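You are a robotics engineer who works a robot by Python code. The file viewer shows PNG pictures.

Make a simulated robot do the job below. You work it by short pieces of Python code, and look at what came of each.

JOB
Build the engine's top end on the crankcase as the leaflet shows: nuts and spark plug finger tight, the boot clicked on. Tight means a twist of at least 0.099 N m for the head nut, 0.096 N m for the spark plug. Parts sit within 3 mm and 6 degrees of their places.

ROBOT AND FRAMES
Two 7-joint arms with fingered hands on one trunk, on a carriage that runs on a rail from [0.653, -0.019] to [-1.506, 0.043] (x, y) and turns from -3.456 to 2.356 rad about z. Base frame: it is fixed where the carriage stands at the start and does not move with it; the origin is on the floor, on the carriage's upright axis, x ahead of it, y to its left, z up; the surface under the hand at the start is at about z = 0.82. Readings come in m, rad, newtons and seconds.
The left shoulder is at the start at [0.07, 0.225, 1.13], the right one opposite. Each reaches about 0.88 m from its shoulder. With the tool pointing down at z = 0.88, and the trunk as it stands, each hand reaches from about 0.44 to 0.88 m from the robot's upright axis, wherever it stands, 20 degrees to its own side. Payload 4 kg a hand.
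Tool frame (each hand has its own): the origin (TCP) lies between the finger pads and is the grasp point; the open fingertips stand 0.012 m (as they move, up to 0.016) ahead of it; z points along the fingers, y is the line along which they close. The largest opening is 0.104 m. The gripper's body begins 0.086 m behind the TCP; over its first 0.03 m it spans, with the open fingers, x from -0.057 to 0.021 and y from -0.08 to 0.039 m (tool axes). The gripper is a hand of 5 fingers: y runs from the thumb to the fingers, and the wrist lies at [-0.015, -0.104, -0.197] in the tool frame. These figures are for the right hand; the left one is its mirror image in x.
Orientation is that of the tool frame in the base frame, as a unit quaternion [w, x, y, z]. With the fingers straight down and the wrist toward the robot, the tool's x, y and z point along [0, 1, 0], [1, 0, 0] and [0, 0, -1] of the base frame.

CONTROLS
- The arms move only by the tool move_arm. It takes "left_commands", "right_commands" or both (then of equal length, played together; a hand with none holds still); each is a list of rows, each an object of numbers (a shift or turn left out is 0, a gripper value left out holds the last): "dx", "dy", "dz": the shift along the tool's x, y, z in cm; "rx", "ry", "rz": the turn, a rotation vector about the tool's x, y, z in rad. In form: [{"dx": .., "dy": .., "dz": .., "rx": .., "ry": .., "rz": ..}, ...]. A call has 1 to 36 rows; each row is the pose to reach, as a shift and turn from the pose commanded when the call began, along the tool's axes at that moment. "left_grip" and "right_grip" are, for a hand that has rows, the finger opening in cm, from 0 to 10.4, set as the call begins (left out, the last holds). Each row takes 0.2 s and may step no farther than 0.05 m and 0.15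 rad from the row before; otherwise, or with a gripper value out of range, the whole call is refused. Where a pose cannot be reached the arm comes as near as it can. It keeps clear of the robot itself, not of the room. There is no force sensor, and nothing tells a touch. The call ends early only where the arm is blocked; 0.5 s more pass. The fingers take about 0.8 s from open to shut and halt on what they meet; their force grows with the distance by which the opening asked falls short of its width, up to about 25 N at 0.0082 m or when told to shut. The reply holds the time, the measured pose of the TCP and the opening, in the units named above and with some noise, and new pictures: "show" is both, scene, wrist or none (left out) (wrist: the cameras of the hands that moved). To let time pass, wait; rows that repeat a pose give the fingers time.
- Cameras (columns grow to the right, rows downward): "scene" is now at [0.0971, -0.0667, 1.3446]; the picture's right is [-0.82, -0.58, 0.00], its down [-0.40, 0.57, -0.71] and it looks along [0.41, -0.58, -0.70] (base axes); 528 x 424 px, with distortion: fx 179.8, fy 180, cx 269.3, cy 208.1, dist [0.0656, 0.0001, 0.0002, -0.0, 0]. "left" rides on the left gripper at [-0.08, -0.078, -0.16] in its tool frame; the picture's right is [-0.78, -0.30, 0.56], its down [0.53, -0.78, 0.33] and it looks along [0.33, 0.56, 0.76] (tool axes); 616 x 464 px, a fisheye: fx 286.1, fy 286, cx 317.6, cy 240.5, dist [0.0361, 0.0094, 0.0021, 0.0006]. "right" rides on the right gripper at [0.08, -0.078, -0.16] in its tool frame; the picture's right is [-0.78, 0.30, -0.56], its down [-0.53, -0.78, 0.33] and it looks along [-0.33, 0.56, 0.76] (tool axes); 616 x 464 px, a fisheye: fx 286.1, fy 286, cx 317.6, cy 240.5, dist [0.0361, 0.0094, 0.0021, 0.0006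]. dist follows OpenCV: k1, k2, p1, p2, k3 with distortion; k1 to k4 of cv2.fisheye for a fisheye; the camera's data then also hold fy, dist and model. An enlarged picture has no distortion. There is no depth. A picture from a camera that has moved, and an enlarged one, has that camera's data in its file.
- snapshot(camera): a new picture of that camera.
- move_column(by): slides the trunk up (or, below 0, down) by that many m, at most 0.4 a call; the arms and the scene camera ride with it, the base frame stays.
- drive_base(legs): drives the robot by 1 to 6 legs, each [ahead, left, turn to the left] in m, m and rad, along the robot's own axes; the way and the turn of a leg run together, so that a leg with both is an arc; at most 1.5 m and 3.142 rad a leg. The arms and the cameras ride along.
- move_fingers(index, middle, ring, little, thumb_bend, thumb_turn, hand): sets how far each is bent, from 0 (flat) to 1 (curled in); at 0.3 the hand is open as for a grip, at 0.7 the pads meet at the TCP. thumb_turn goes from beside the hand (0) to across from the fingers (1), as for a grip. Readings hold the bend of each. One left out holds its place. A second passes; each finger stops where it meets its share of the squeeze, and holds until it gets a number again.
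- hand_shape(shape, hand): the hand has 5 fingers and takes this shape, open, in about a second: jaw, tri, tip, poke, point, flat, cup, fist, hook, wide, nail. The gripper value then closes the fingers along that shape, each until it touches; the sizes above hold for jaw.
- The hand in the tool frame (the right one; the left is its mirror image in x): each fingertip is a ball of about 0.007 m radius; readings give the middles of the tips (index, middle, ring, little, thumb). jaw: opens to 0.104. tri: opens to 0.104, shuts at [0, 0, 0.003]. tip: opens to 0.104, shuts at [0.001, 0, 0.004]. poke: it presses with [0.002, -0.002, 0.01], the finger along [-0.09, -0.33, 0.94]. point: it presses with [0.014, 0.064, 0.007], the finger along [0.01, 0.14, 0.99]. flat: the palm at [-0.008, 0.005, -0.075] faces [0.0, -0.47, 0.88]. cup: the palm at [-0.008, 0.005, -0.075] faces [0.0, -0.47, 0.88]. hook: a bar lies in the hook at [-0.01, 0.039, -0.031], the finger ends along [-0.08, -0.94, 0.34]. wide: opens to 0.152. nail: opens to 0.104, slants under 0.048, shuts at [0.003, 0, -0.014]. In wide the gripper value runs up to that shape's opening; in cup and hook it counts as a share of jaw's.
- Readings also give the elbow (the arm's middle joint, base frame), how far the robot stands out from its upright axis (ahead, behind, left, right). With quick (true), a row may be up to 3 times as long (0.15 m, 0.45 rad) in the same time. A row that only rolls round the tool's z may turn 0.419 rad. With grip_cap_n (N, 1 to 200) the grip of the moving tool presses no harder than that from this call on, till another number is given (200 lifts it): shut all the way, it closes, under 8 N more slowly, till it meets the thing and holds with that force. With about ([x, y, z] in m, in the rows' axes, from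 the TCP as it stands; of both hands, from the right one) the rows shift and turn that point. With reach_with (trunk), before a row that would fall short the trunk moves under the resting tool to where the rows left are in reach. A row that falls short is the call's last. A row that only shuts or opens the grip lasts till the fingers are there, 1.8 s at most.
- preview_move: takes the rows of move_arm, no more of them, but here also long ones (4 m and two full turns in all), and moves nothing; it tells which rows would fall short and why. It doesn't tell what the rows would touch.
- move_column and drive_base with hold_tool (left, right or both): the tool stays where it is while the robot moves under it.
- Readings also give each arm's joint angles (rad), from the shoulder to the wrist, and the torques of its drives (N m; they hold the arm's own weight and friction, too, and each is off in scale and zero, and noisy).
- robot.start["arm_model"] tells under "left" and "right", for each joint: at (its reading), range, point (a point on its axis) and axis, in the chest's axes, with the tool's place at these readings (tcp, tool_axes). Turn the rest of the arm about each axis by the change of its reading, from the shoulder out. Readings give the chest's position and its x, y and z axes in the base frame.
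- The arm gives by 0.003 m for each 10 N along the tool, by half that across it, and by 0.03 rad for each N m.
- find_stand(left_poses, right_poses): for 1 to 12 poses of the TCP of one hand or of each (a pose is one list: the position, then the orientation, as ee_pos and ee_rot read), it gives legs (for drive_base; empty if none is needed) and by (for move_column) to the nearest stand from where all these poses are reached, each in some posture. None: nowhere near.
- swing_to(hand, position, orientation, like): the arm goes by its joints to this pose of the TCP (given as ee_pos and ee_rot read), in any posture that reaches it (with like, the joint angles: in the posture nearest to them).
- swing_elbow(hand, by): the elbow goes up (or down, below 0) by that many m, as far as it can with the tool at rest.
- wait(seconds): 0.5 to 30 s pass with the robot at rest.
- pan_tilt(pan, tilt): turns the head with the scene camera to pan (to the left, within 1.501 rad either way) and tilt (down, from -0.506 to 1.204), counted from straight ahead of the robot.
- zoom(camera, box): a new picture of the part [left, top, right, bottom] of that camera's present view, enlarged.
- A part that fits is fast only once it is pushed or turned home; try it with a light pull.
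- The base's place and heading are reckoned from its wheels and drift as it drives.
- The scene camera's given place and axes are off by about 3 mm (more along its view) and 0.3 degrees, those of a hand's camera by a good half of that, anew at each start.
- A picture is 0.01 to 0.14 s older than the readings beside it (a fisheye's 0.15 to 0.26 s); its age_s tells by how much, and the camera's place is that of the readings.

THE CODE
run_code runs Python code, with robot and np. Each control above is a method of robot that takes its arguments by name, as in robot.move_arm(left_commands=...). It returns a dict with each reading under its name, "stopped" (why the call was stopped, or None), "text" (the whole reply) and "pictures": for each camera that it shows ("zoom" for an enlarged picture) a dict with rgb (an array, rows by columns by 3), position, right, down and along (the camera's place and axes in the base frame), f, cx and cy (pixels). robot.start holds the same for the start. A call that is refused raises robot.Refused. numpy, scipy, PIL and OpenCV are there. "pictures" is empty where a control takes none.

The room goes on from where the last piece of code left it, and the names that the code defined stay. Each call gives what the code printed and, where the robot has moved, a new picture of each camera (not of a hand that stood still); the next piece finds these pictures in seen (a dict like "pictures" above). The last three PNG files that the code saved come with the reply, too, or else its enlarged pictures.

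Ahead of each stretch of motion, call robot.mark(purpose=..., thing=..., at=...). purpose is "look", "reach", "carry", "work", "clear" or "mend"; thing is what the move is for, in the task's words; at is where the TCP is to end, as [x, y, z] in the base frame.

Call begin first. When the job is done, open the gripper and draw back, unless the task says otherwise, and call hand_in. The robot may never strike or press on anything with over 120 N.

Request:
begin()

```text
The code runs in /workdir/runs/start0.
t: 0.0
left_ee_pos: [0.5249, -0.0629, 1.2203]
left_ee_rot: [-0.002, 0.707, 0.707, -0.001]
left_finger_gap: 0.1035
left_shape: jaw
left_bend: [0.3, 0.3, 0.3, 0.3, 0.3, 0.97]
left_fingertips: [[-0.0062, 0.0574, 0.0036], [0.0108, 0.0584, 0.0042], [0.0284, 0.0596, 0.0001], [0.0434, 0.0572, -0.0186], [0.0003, -0.0591, 0.0018]]
left_joint angles: [1.986, 0.086, -1.194, 1.407, 1.274, -1.874, 1.234]
left_joint torques: [13.88, 2.6, 5.65, -1.12, -0.47, 0.29, -0.04]
left_elbow: [0.3802, 0.2391, 1.2744]
right_ee_pos: [0.2746, -0.3575, 1.2389]
right_ee_rot: [0.0, 0.707, 0.707, 0.0]
right_finger_gap: 0.1036
right_shape: jaw
right_bend: [0.3, 0.3, 0.3, 0.3, 0.3, 0.97]
right_fingertips: [[0.0058, 0.0583, 0.0029], [-0.0113, 0.0584, 0.0038], [-0.0281, 0.0585, -0.0002], [-0.0431, 0.0572, -0.0188], [-0.0001, -0.059, 0.0022]]
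right_joint angles: [0.887, 2.112, 0.077, 2.133, 2.194, -1.56, 0.511]
right_joint torques: [-0.7, 8.55, 2.66, -3.77, -0.22, 0.62, 0.07]
right_elbow: [-0.0528, -0.5178, 1.2577]
trunk travel left (down, up): [-0.625, 0.315]
robot x, y, heading: [-0.0004, 0.0045, -0.002]
stands out: [0.877, 1.73, 0.307, 0.596]
chest position: [0.0001, 0.0004, 1.1301]
chest axes: [[1.0, 0.0, 0.0], [0.0, 1.0, 0.0], [0.0, 0.0, 1.0]]
head pan, tilt: [-0.956, 0.778]
at 0 s; pictures: scene, right, left
```

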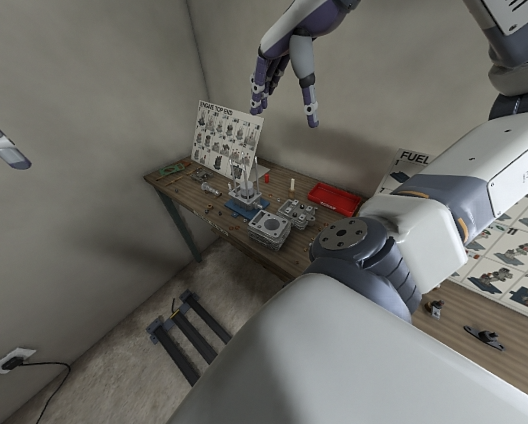

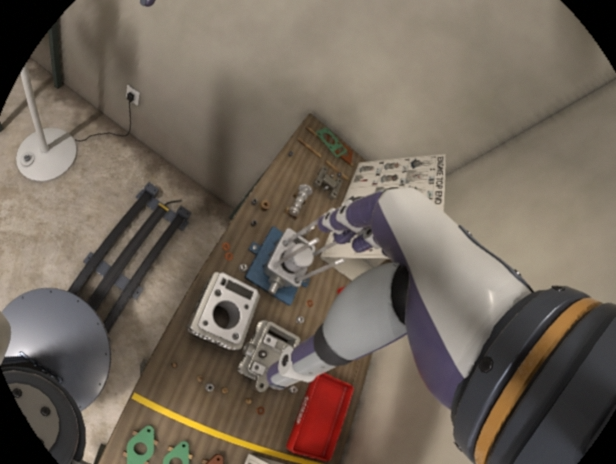

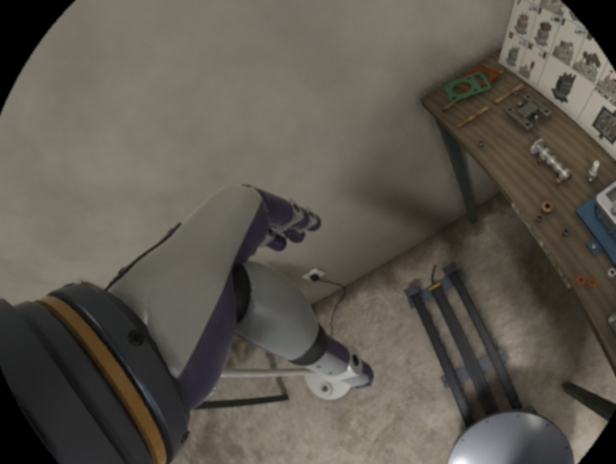

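```python
import numpy as np, cv2, json
from PIL import Image
print(robot.start.keys())
for k,v in robot.start.items():
    if k not in('pictures','text'): print(k, v)
for k,p in robot.start['pictures'].items():
    print(k,{a:b for a,b in p.items() if a!='rgb'})
r=robot.zoom(camera='scene',box=[185,95,275,185])
print({a:b for a,b in r['pictures']['zoom'].items() if a!='rgb'}, r['pictures']['zoom']['rgb'].shape)
r=robot.zoom(camera='scene',box=[140,140,260,240])
r=robot.zoom(camera='scene',box=[220,160,370,270])
```

```text
dict_keys(['stopped', 'text', 't', 'left_ee_pos', 'left_ee_rot', 'left_finger_gap', 'left_shape', 'left_bend', 'left_fingertips', 'left_joint angles', 'left_joint torques', 'left_elbow', 'right_ee_pos', 'right_ee_rot', 'right_finger_gap', 'right_shape', 'right_bend', 'right_fingertips', 'right_joint angles', 'right_joint torques', 'right_elbow', 'trunk travel left (down, up)', 'robot x, y, heading', 'stands out', 'chest position', 'chest axes', 'head pan, tilt', 'pictures', 'arm_model'])
stopped None
t 0.0
left_ee_pos [0.5249, -0.0629, 1.2203]
left_ee_rot [-0.002, 0.707, 0.707, -0.001]
left_finger_gap 0.1035
left_shape jaw
left_bend [0.3, 0.3, 0.3, 0.3, 0.3, 0.97]
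left_fingertips [[-0.0062, 0.0574, 0.0036], [0.0108, 0.0584, 0.0042], [0.0284, 0.0596, 0.0001], [0.0434, 0.0572, -0.0186], [0.0003, -0.0591, 0.0018]]
left_joint angles [1.986, 0.086, -1.194, 1.407, 1.274, -1.874, 1.234]
left_joint torques [13.88, 2.6, 5.65, -1.12, -0.47, 0.29, -0.04]
left_elbow [0.3802, 0.2391, 1.2744]
right_ee_pos [0.2746, -0.3575, 1.2389]
right_ee_rot [0.0, 0.707, 0.707, 0.0]
right_finger_gap 0.1036
right_shape jaw
right_bend [0.3, 0.3, 0.3, 0.3, 0.3, 0.97]
right_fingertips [[0.0058, 0.0583, 0.0029], [-0.0113, 0.0584, 0.0038], [-0.0281, 0.0585, -0.0002], [-0.0431, 0.0572, -0.0188], [-0.0001, -0.059, 0.0022]]
right_joint angles [0.887, 2.112, 0.077, 2.133, 2.194, -1.56, 0.511]
right_joint torques [-0.7, 8.55, 2.66, -3.77, -0.22, 0.62, 0.07]
right_elbow [-0.0528, -0.5178, 1.2577]
trunk travel left (down, up) [-0.625, 0.315]
robot x, y, heading [-0.0004, 0.0045, -0.002]
stands out [0.877, 1.73, 0.307, 0.596]
chest position [0.0001, 0.0004, 1.1301]
chest axes [[1.0, 0.0, 0.0], [0.0, 1.0, 0.0], [0.0, 0.0, 1.0]]
head pan, tilt [-0.956, 0.778]
arm_model {'left': {'at': [1.98549, 0.08552, -1.19398, 1.40708, 1.27409, -1.87396, 1.23342], 'range': [[-1.15192, 2.96706], [-0.40143, 2.56563], [-2.56563, 2.56563], [0.03491, 2.51327], [-2.86234, 2.86234], [-2.00713, 2.00713], [-3.00197, 3.00197]], 'point': [[0.07, 0.155, 0.0], [0.07, 0.225, 0.0], [0.163, 0.2337, 0.041], [0.3785, 0.2355, 0.1439], [0.4043, 0.148, 0.1945], [0.4204, -0.0478, 0.2879], [0.4535, -0.0478, 0.244]], 'axis': [[0.0, -1.0, 0.0], [-0.4029, 0.0, 0.9152], [-0.9119, -0.0855, -0.4015], [0.4035, -0.3665, -0.8384], [-0.0741, 0.9002, -0.4292], [-0.7542, -0.3321, -0.5664], [-0.6006, 0.0002, 0.7996]], 'slides': [False, False, False, False, False, False, False], 'tcp': [0.5246, -0.0629, 0.0905], 'tool_axes':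 [[-0.0008, 1.0, -0.0008], [1.0, 0.0008, -0.0016], [-0.0016, -0.0008, -1.0]]}, 'right': {'at': [0.8875, 2.11132, 0.07592, 2.13209, 2.19388, -1.56032, 0.51156], 'range': [[-1.15192, 2.96706], [-0.40143, 2.56563], [-2.56563, 2.56563], [0.03491, 2.51327], [-2.86234, 2.86234], [-2.00713, 2.00713], [-3.00197, 3.00197]], 'point': [[0.07, -0.155, 0.0], [0.07, -0.225, 0.0], [0.0293, -0.3125, 0.0331], [-0.0541, -0.5158, 0.1267], [0.0172, -0.4797, 0.1938], [0.1701, -0.3732, 0.3062], [0.2032, -0.3732, 0.2623]], 'axis': [[0.0, -1.0, 0.0], [-0.6313, 0.0, -0.7755], [-0.399, -0.8575, 0.3248], [-0.711, 0.5131, 0.4809], [0.7026, 0.4895, 0.5165], [0.3909, -0.872, 0.2946], [0.6019, 0.0, -0.7986]], 'slides': [False, False, False, False, False, False, False], 'tcp': [0.2746, -0.3582, 0.1089], 'tool_axes': [[0.0, 1.0, 0.0], [1.0, 0.0, 0.0001], [0.0001, 0.0, -1.0]]}}
scene {'position': array([ 0.0971, -0.0667,  1.3446]), 'right': array([-0.8172, -0.5763,  0.    ]), 'down': array([-0.4047,  0.5738, -0.712 ]), 'along': array([ 0.4103, -0.5819, -0.7022]), 'f': 179.8, 'cx': 269.3, 'cy': 208.1, 'fy': 180.0, 'dist': array([ 0.0656,  0.0001,  0.0002, -0.    ,  0.    ]), 'model': 'radial', 'age_s': 0.115}
right {'position': array([ 0.197 , -0.2776,  1.3998]), 'right': array([ 0.2951, -0.7767,  0.5564]), 'down': array([-0.777 , -0.534 , -0.3333]), 'along': array([ 0.556 , -0.334 , -0.7611]), 'f': 286.1, 'cx': 317.6, 'cy': 240.5, 'fy': 286.0, 'dist': array([0.0361, 0.0094, 0.0021, 0.0006]), 'model': 'fisheye', 'age_s': 0.217}
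left {'position': array([ 0.4487, -0.1421,  1.3814]), 'right': array([-0.2971, -0.7766, -0.5554]), 'down': array([-0.7774,  0.5345, -0.3315]), 'along': array([ 0.5544,  0.3333, -0.7626]), 'f': 286.1, 'cx': 317.6, 'cy': 240.5, 'fy': 286.0, 'dist': array([0.0361, 0.0094, 0.0021, 0.0006]), 'model': 'fisheye', 'age_s': 0.217}
{'position': array([ 0.0971, -0.0667,  1.3446]), 'right': array([-0.8172, -0.5763,  0.    ]), 'down': array([-0.4047,  0.5738, -0.712 ]), 'along': array([ 0.4103, -0.5819, -0.7022]), 'f': 873.4, 'cx': 451.8, 'cy': 535.5, 'age_s': 0.115} (425, 528, 3)
at 0 s; pictures: 002_zoom.png, 003_zoom.png, 004_zoom.png
```

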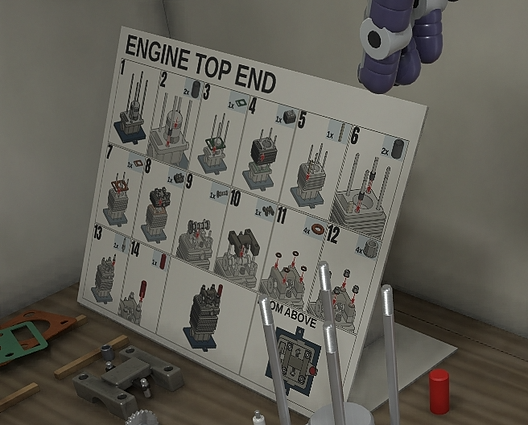

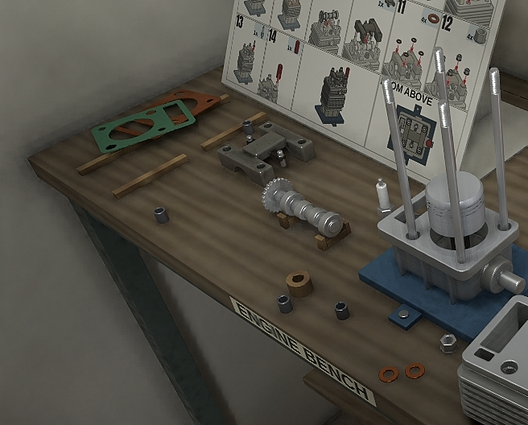

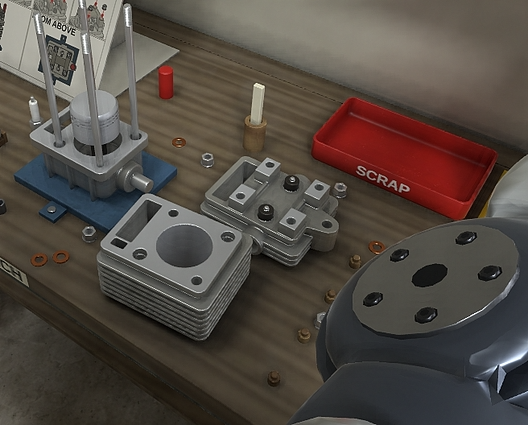

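```python
def zoom(cam,box,name=None,up=2):
    r=robot.zoom(camera=cam,box=[float(b) for b in box]); p=r['pictures']['zoom']
    if name:
        im=Image.fromarray(p['rgb']); im=im.resize((im.width*up,im.height*up),Image.LANCZOS); im.save(name)
    return p
p=zoom('scene',[194,105,234,145],'a.png')
print(p['f'])
p=zoom('scene',[224,110,266,155],'b.png')
p=zoom('scene',[190,138,235,175],'c.png')
```

```text
1969.0
at 0 s; pictures: a.png, b.png, c.png
```

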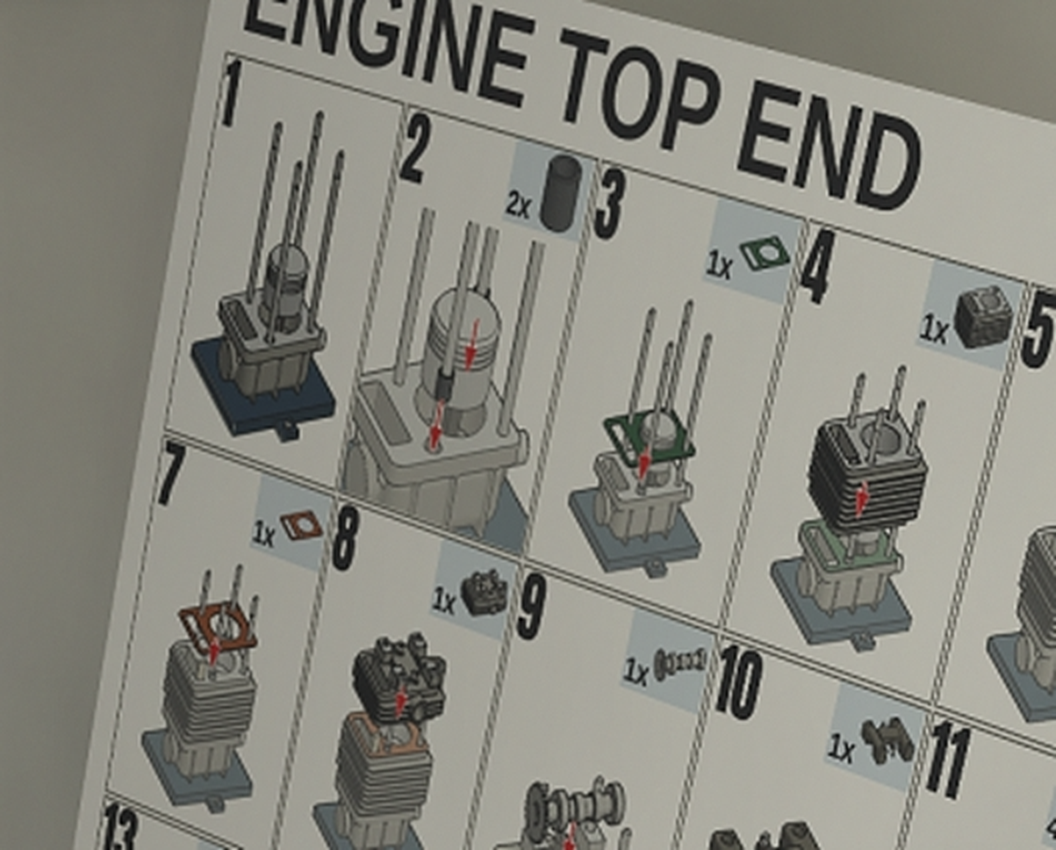

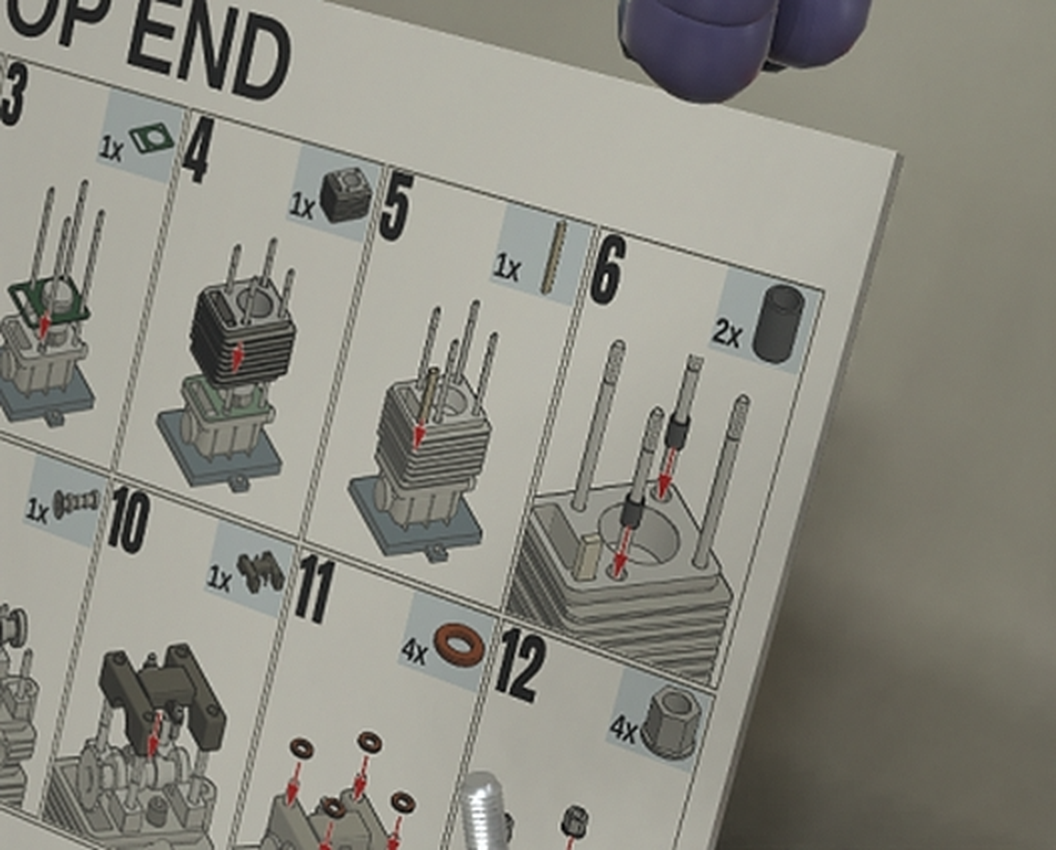

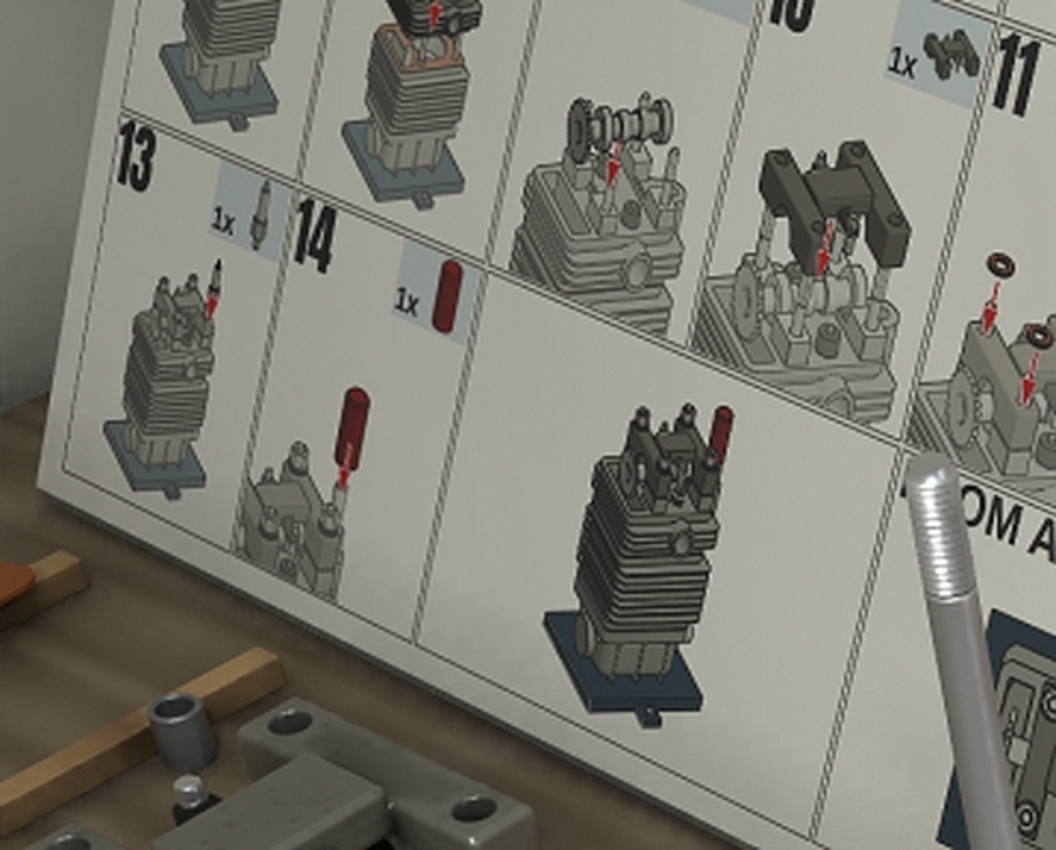

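```python
p=zoom('scene',[224,140,262,180],'a.png')
p=zoom('scene',[144,155,204,205],'b.png')
p=zoom('scene',[190,170,250,225],'c.png')
```

```text
at 0 s; pictures: a.png, b.png, c.png
```

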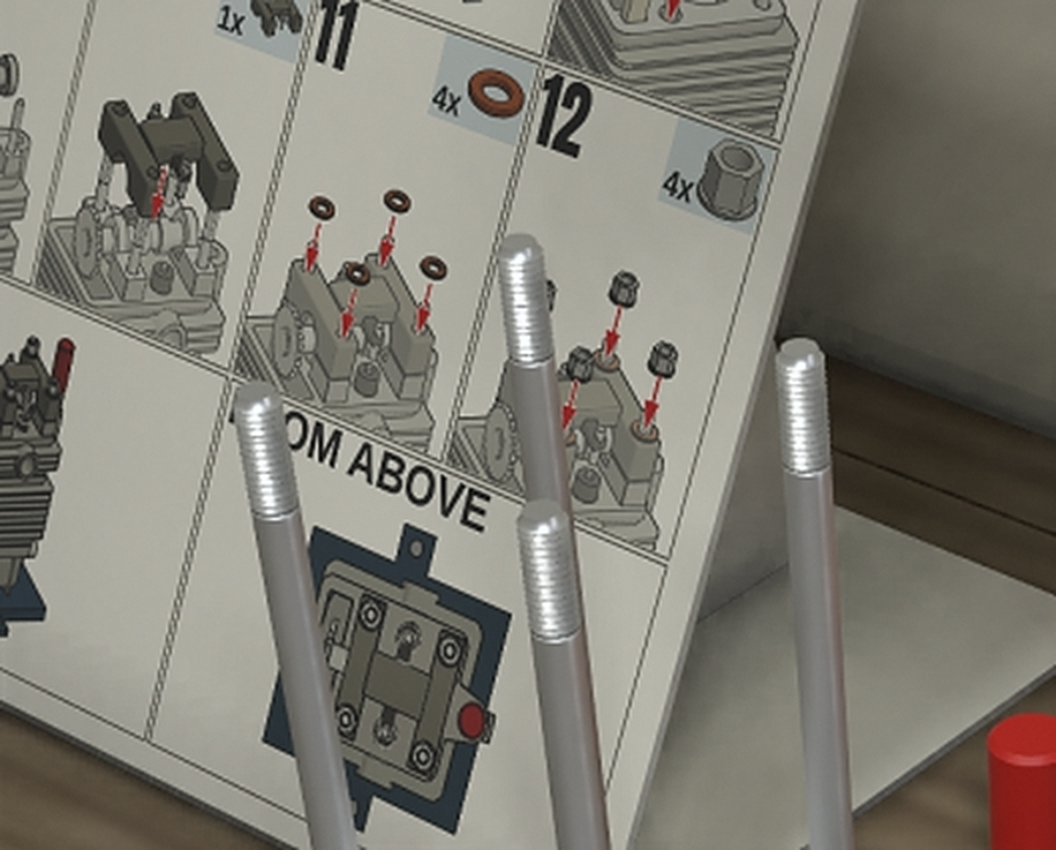

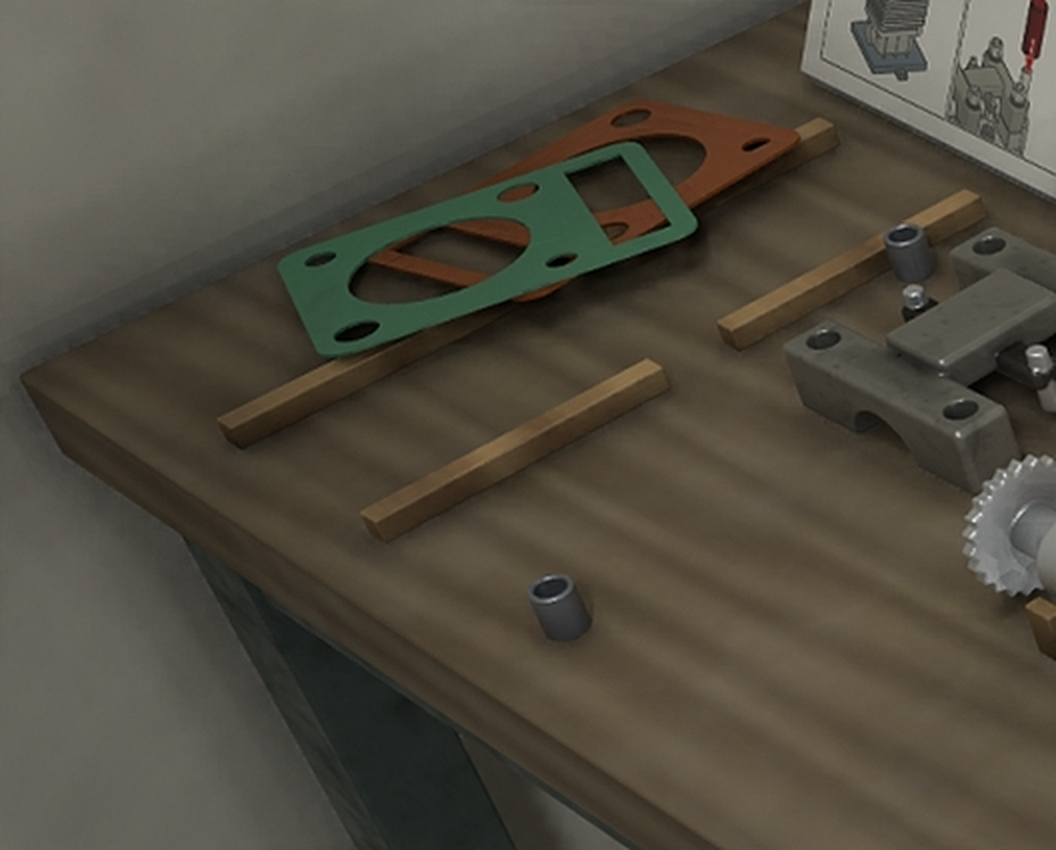

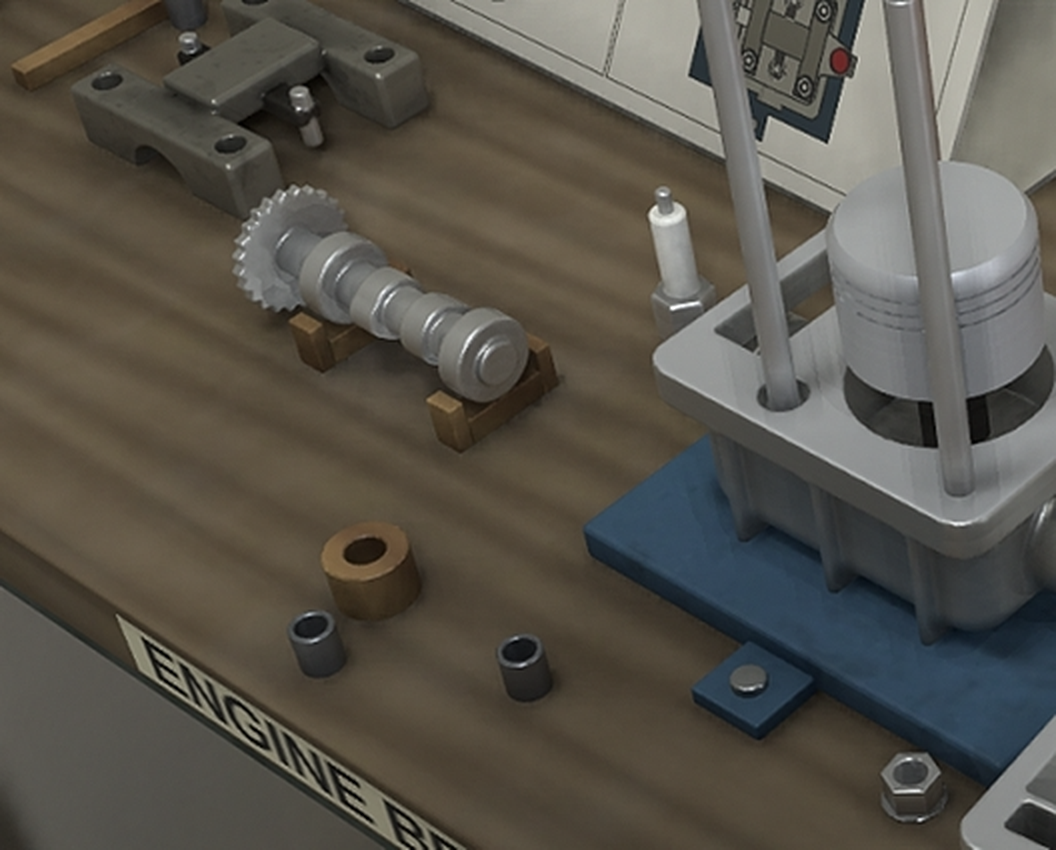

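```python
p=zoom('right',[170,220,330,400],'a.png')
p=zoom('right',[240,105,380,240],'b.png')
p=zoom('right',[130,320,360,464],'c.png')
```

```text
at 0 s; pictures: a.png, b.png, c.png
```

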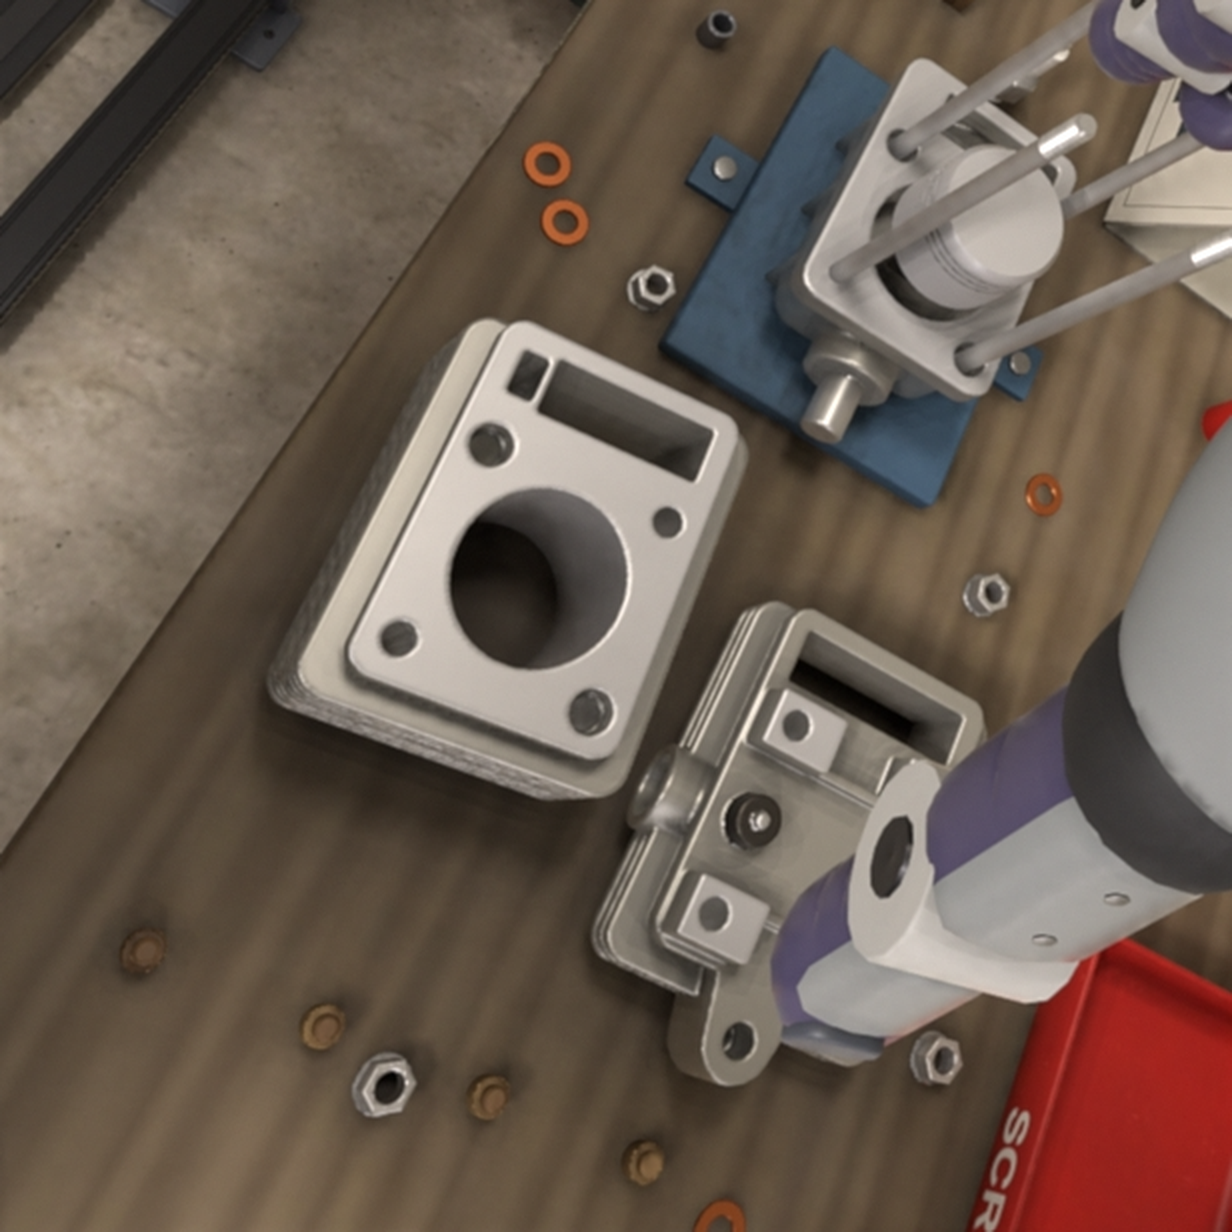

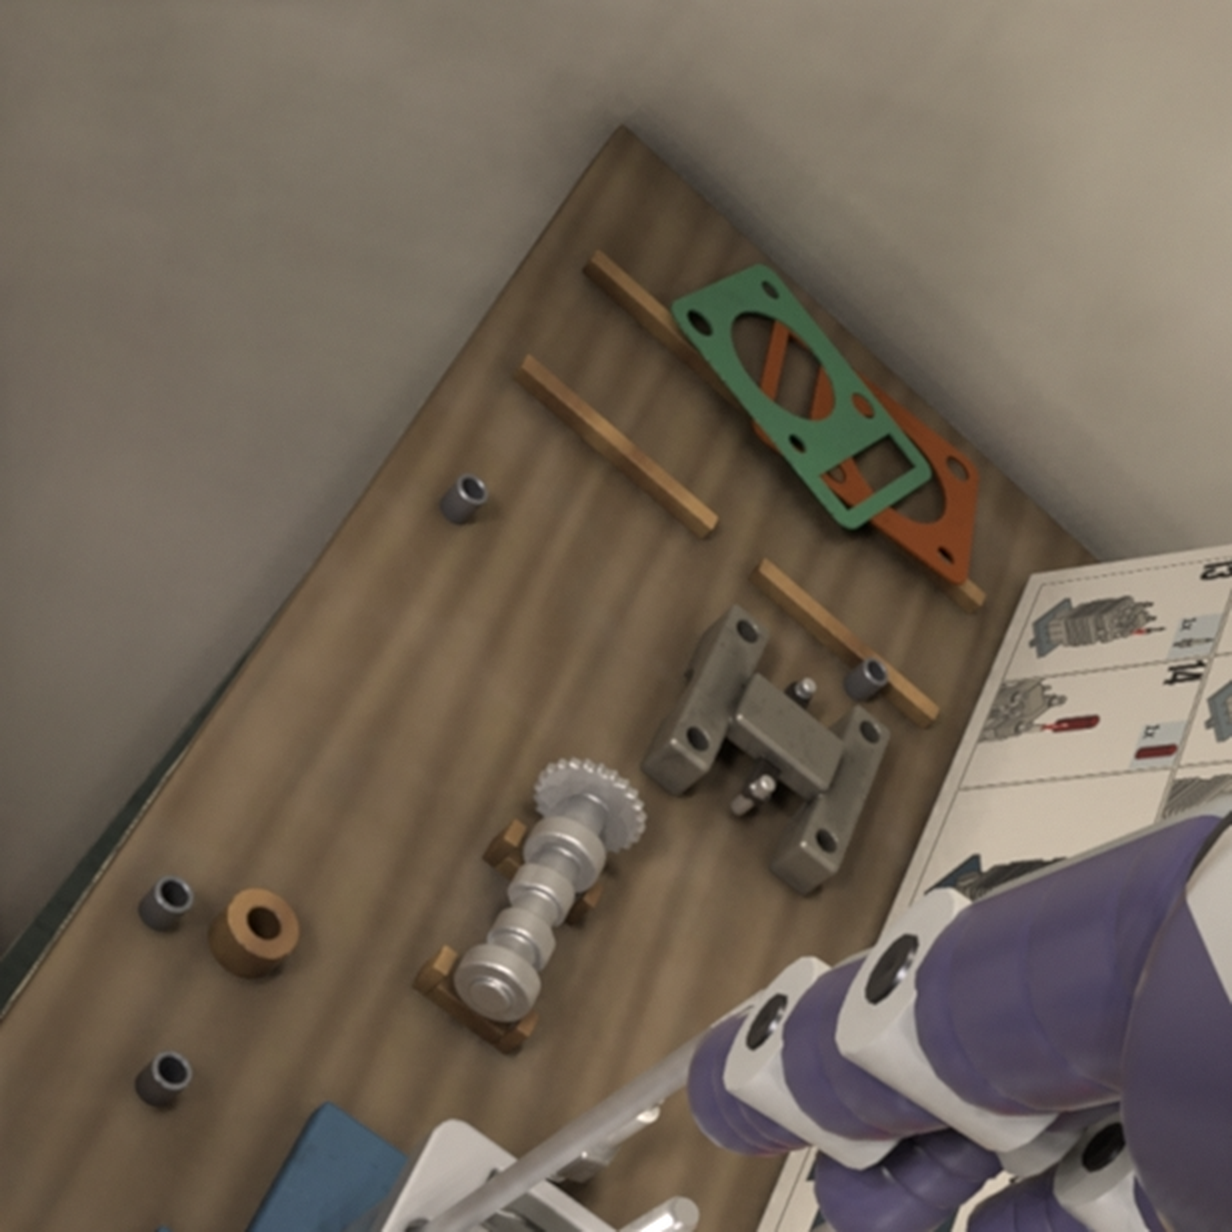

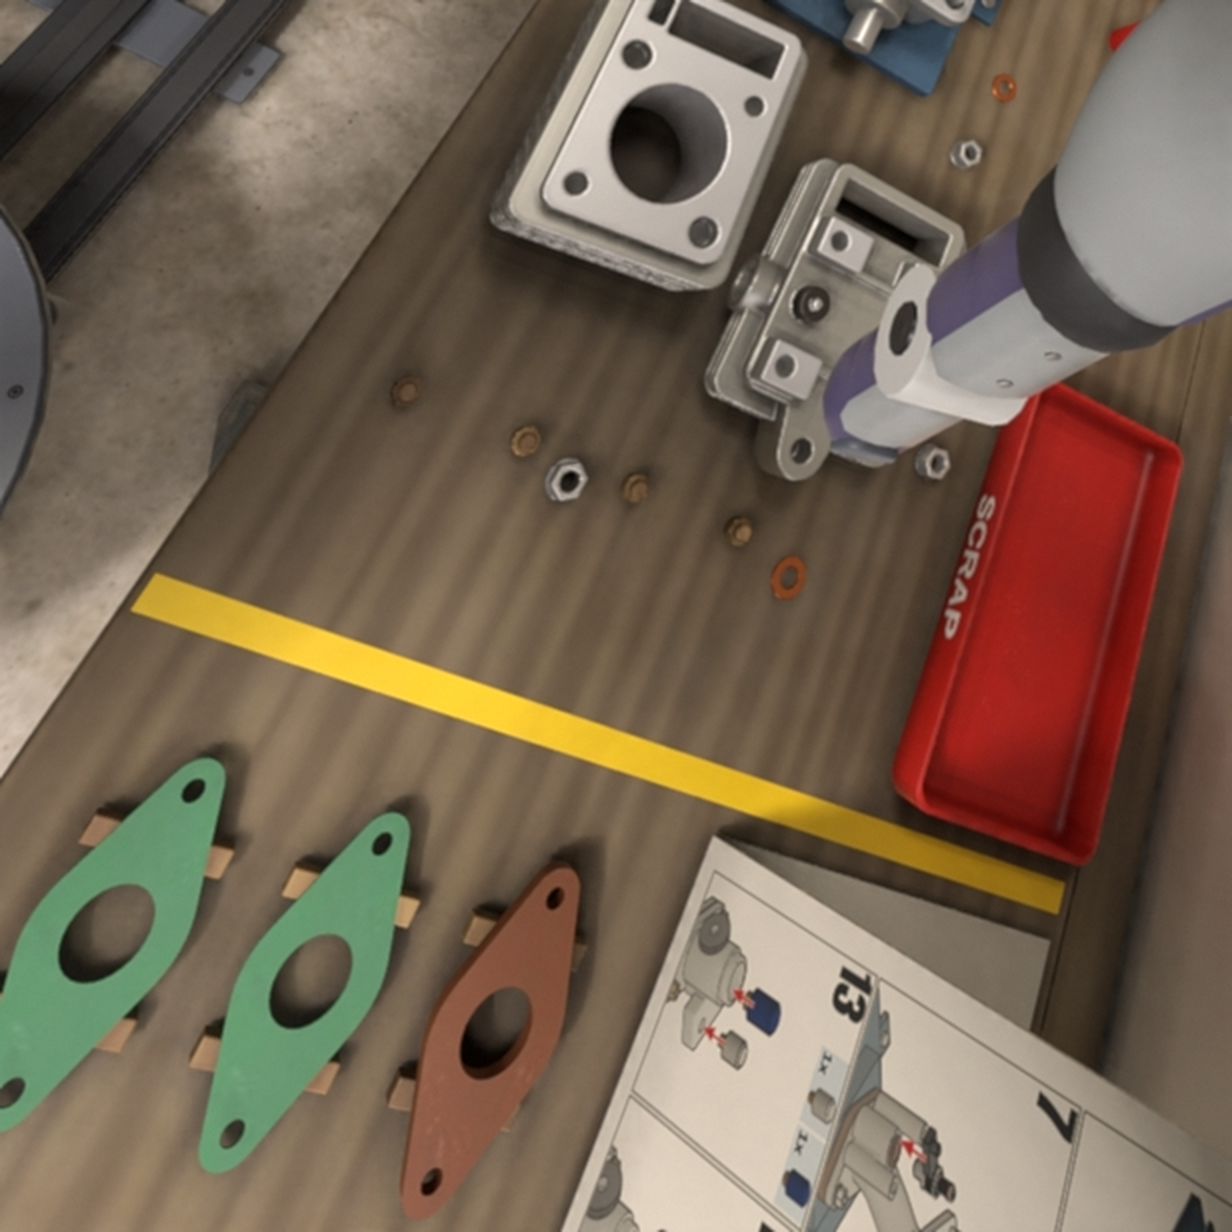

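```python
import time
from scipy.spatial.transform import Rotation as Rot
from scipy.optimize import least_squares
np.set_printoptions(precision=4,suppress=True,linewidth=160)
def camR(p): return np.array([p['right'],p['down'],p['along']])
def proj(p,X):
    X=np.asarray(X,float); c=(X-np.array(p['position']))@camR(p).T
    x=c[...,0]/c[...,2]; y=c[...,1]/c[...,2]
    m=p.get('model'); fy=p.get('fy',p['f'])
    if m=='radial':
        k=p['dist']; r2=x*x+y*y; s=1+k[0]*r2+k[1]*r2*r2+k[4]*r2**3
        x,y=x*s+2*k[2]*x*y+k[3]*(r2+2*x*x), y*s+k[2]*(r2+2*y*y)+2*k[3]*x*y
    elif m=='fisheye':
        k=p['dist']; rr=np.hypot(c[...,0],c[...,1]); th=np.arctan2(rr,c[...,2]); t2=th*th
        td=th*(1+k[0]*t2+k[1]*t2**2+k[2]*t2**3+k[3]*t2**4)
        x=c[...,0]/np.maximum(rr,1e-9)*td; y=c[...,1]/np.maximum(rr,1e-9)*td
    return np.stack([p['f']*x+p['cx'],fy*y+p['cy']],-1)
def ray(p,uv):
    u,v=uv; fy=p.get('fy',p['f']); x=(u-p['cx'])/p['f']; y=(v-p['cy'])/fy; m=p.get('model')
    if m=='radial':
        K=np.array([[p['f'],0,p['cx']],[0,fy,p['cy']],[0,0,1]])
        x,y=cv2.undistortPointsIter(np.array([[[u,v]]],float),K,np.array(p['dist'],float),None,None,(3,100,1e-9))[0,0]
        d=np.array([x,y,1])
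    elif m=='fisheye':
        k=p['dist']; td=np.hypot(x,y); th=td
        for i in range(30):
            t2=th*th; th=td/(1+k[0]*t2+k[1]*t2**2+k[2]*t2**3+k[3]*t2**4)
        d=np.array([np.sin(th)*x/max(td,1e-9),np.sin(th)*y/max(td,1e-9),np.cos(th)])
    else: d=np.array([x,y,1])
    d=d@camR(p); return d/np.linalg.norm(d)
def onz(p,uv,z):
    d=ray(p,uv); o=np.array(p['position']); return o+d*(z-o[2])/d[2]
def tri(obs):
    A=np.zeros((3,3)); b=np.zeros(3); L=[]
    for p,uv in obs:
        d=ray(p,uv); o=np.array(p['position']); M=np.eye(3)-np.outer(d,d); A+=M; b+=M@o; L.append((M,o))
    X=np.linalg.solve(A,b); return X,[round(float(np.linalg.norm(M@(X-o)))*1000,2) for M,o in L]
def snap(cam):
    r=robot.snapshot(camera=cam); return r['pictures'][cam]
S0={c:snap(c) for c in ('scene','left','right')}
def zoomat(cam,X,half,base=None,name=None,up=2):
    b=base or snap(cam); u,v=proj(b,X)
    H,W=b['rgb'].shape[:2]
    box=[max(0,u-half),max(0,v-half),min(W,u+half),min(H,v+half)]
    return zoom(cam,box,name,up)
def ortho(pics,x0,x1,y0,y1,z,res=0.0005):
    # map view as seen by robot facing -y: right = -x, up = -y
    xs=np.arange(x1,x0,-res); ys=np.arange(y0,y1,res)
    X,Y=np.meshgrid(xs,ys); P=np.stack([X,Y,np.full_like(X,z)],-1)
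    out=np.zeros(X.shape+(3,),np.uint8); best=np.full(X.shape,1e9)
    for p in pics:
        uv=proj(p,P).astype(np.float32); H,W=p['rgb'].shape[:2]
        d=np.maximum(abs(uv[...,0]/W-.5),abs(uv[...,1]/H-.5))
        ok=(d<.497)&(d<best)&(((P-p['position'])@np.array(p['along']))>0)
        im=cv2.remap(p['rgb'],uv[...,0],uv[...,1],cv2.INTER_CUBIC); out[ok]=im[ok]; best[ok]=d[ok]
    return out,xs,ys
def gridsave(out,xs,ys,name,step=0.05):
    o=out.copy(); res=abs(xs[1]-xs[0])
    for gx in np.arange(np.ceil(xs[-1]/step)*step,xs[0],step):
        c=int(round((xs[0]-gx)/res)); cv2.line(o,(c,0),(c,12),(255,255,0),1); cv2.putText(o,'%.2f'%gx,(c-15,25),0,.4,(255,255,0),1)
        for gy in np.arange(np.ceil(ys[0]/step)*step,ys[-1],step):
            r=int(round((gy-ys[0])/res)); cv2.drawMarker(o,(c,r),(0,255,255),0,5,1)
    for gy in np.arange(np.ceil(ys[0]/step)*step,ys[-1],step):
        r=int(round((gy-ys[0])/res)); cv2.putText(o,'%.2f'%gy,(2,r+4),0,.4,(255,255,0),1)
    Image.fromarray(o).save(name)
ZS=[zoom('scene',[x,y,x+60,y+48]) for x in range(135,350,50) for y in range(140,280,40)]
o,xs,ys=ortho(ZS,-0.1,0.85,-0.8,-0.25,0.82,0.0007); gridsave(o,xs,ys,'a.png')
ZR=[zoom('right',[x,y,x+90,y+90]) for x in range(120,330,70) for y in range(95,380,68)]
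o,xs,ys=ortho(ZR,-0.1,0.85,-0.8,-0.25,0.82,0.0007); gridsave(o,xs,ys,'b.png')
ZL=[zoom('left',[x,y,x+90,y+90]) for x in (410,470,525) for y in range(30,300,68)]
o,xs,ys=ortho(ZL,-0.1,0.85,-0.8,-0.25,0.82,0.0007); gridsave(o,xs,ys,'c.png')
```

```text
at 0 s; pictures: a.png, b.png, c.png
```

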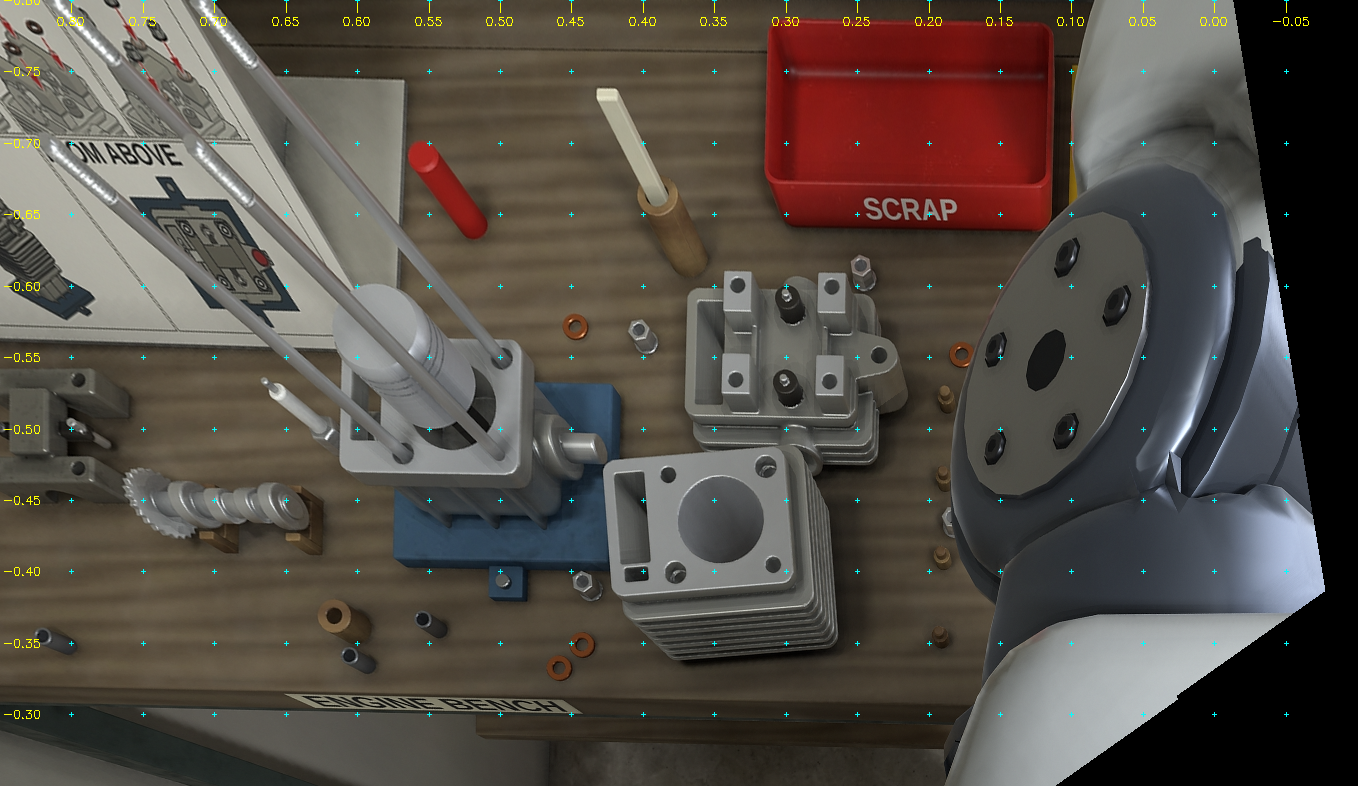

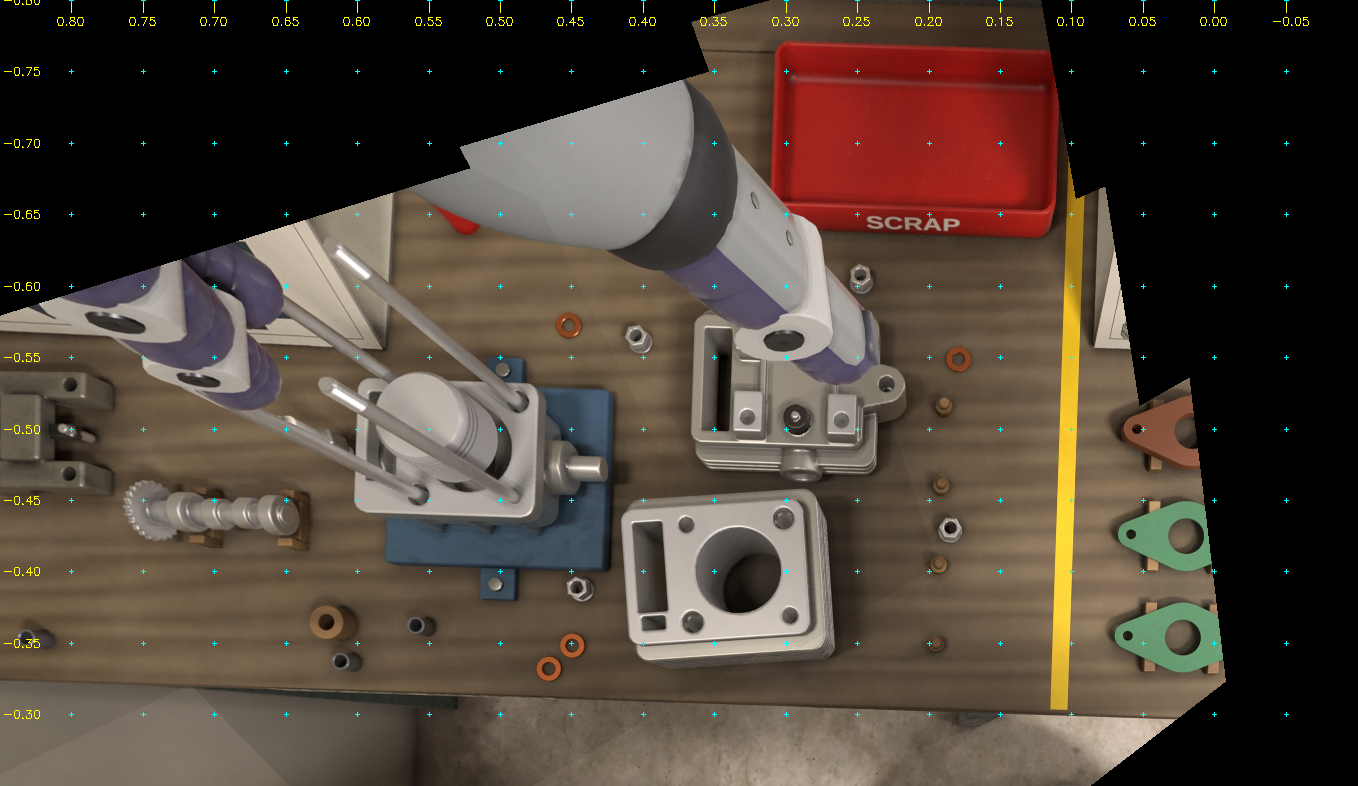

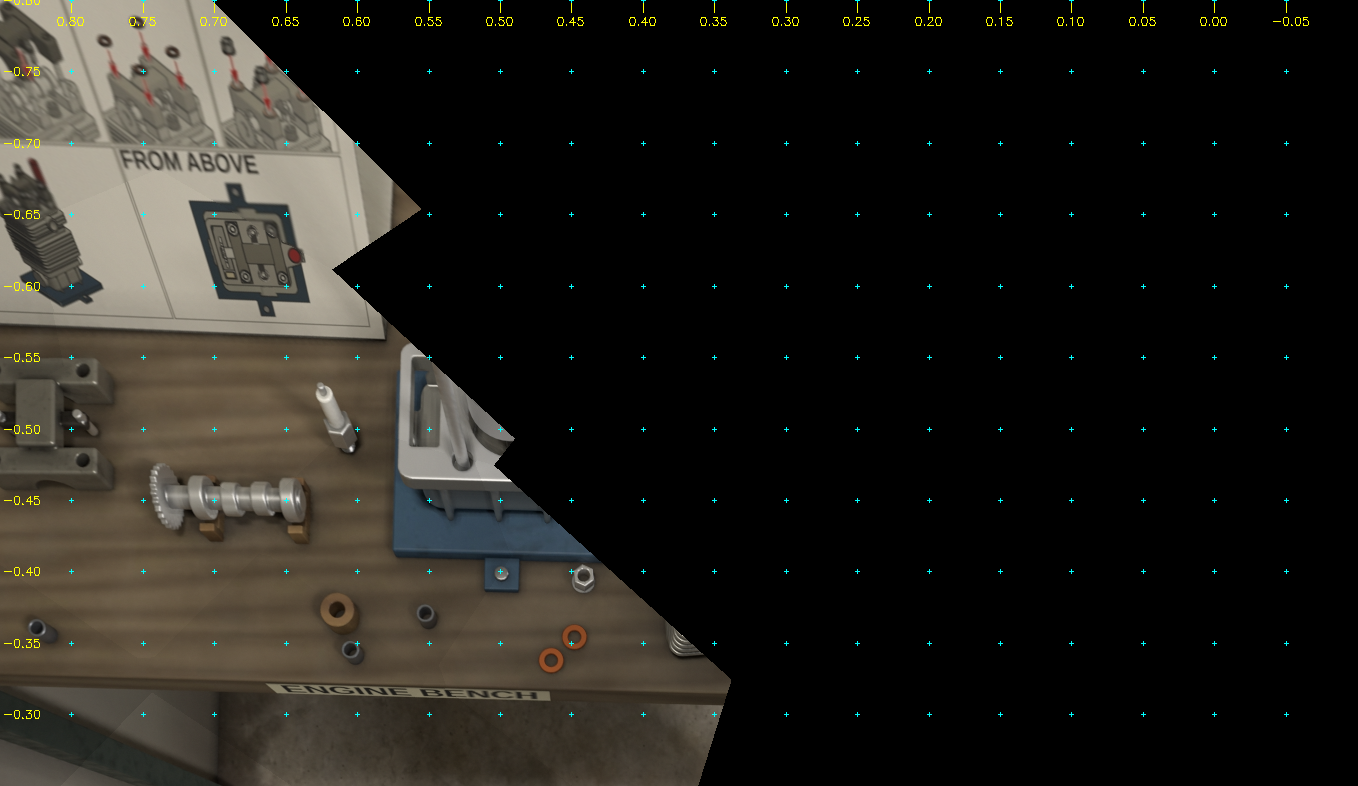

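```python
ZS+= [zoom('scene',[x,y,x+50,y+40]) for x in (135,165) for y in (145,170)]
o,xs,ys=ortho(ZS,0.6,1.15,-0.7,-0.28,0.82,0.0005); gridsave(o,xs,ys,'a.png')
o,xs,ys=ortho(ZR,0.6,1.15,-0.7,-0.28,0.82,0.0005); gridsave(o,xs,ys,'b.png')
o,xs,ys=ortho(ZL,0.6,1.15,-0.7,-0.28,0.82,0.0005); gridsave(o,xs,ys,'c.png')
```

```text
at 0 s; pictures: a.png, b.png, c.png
```

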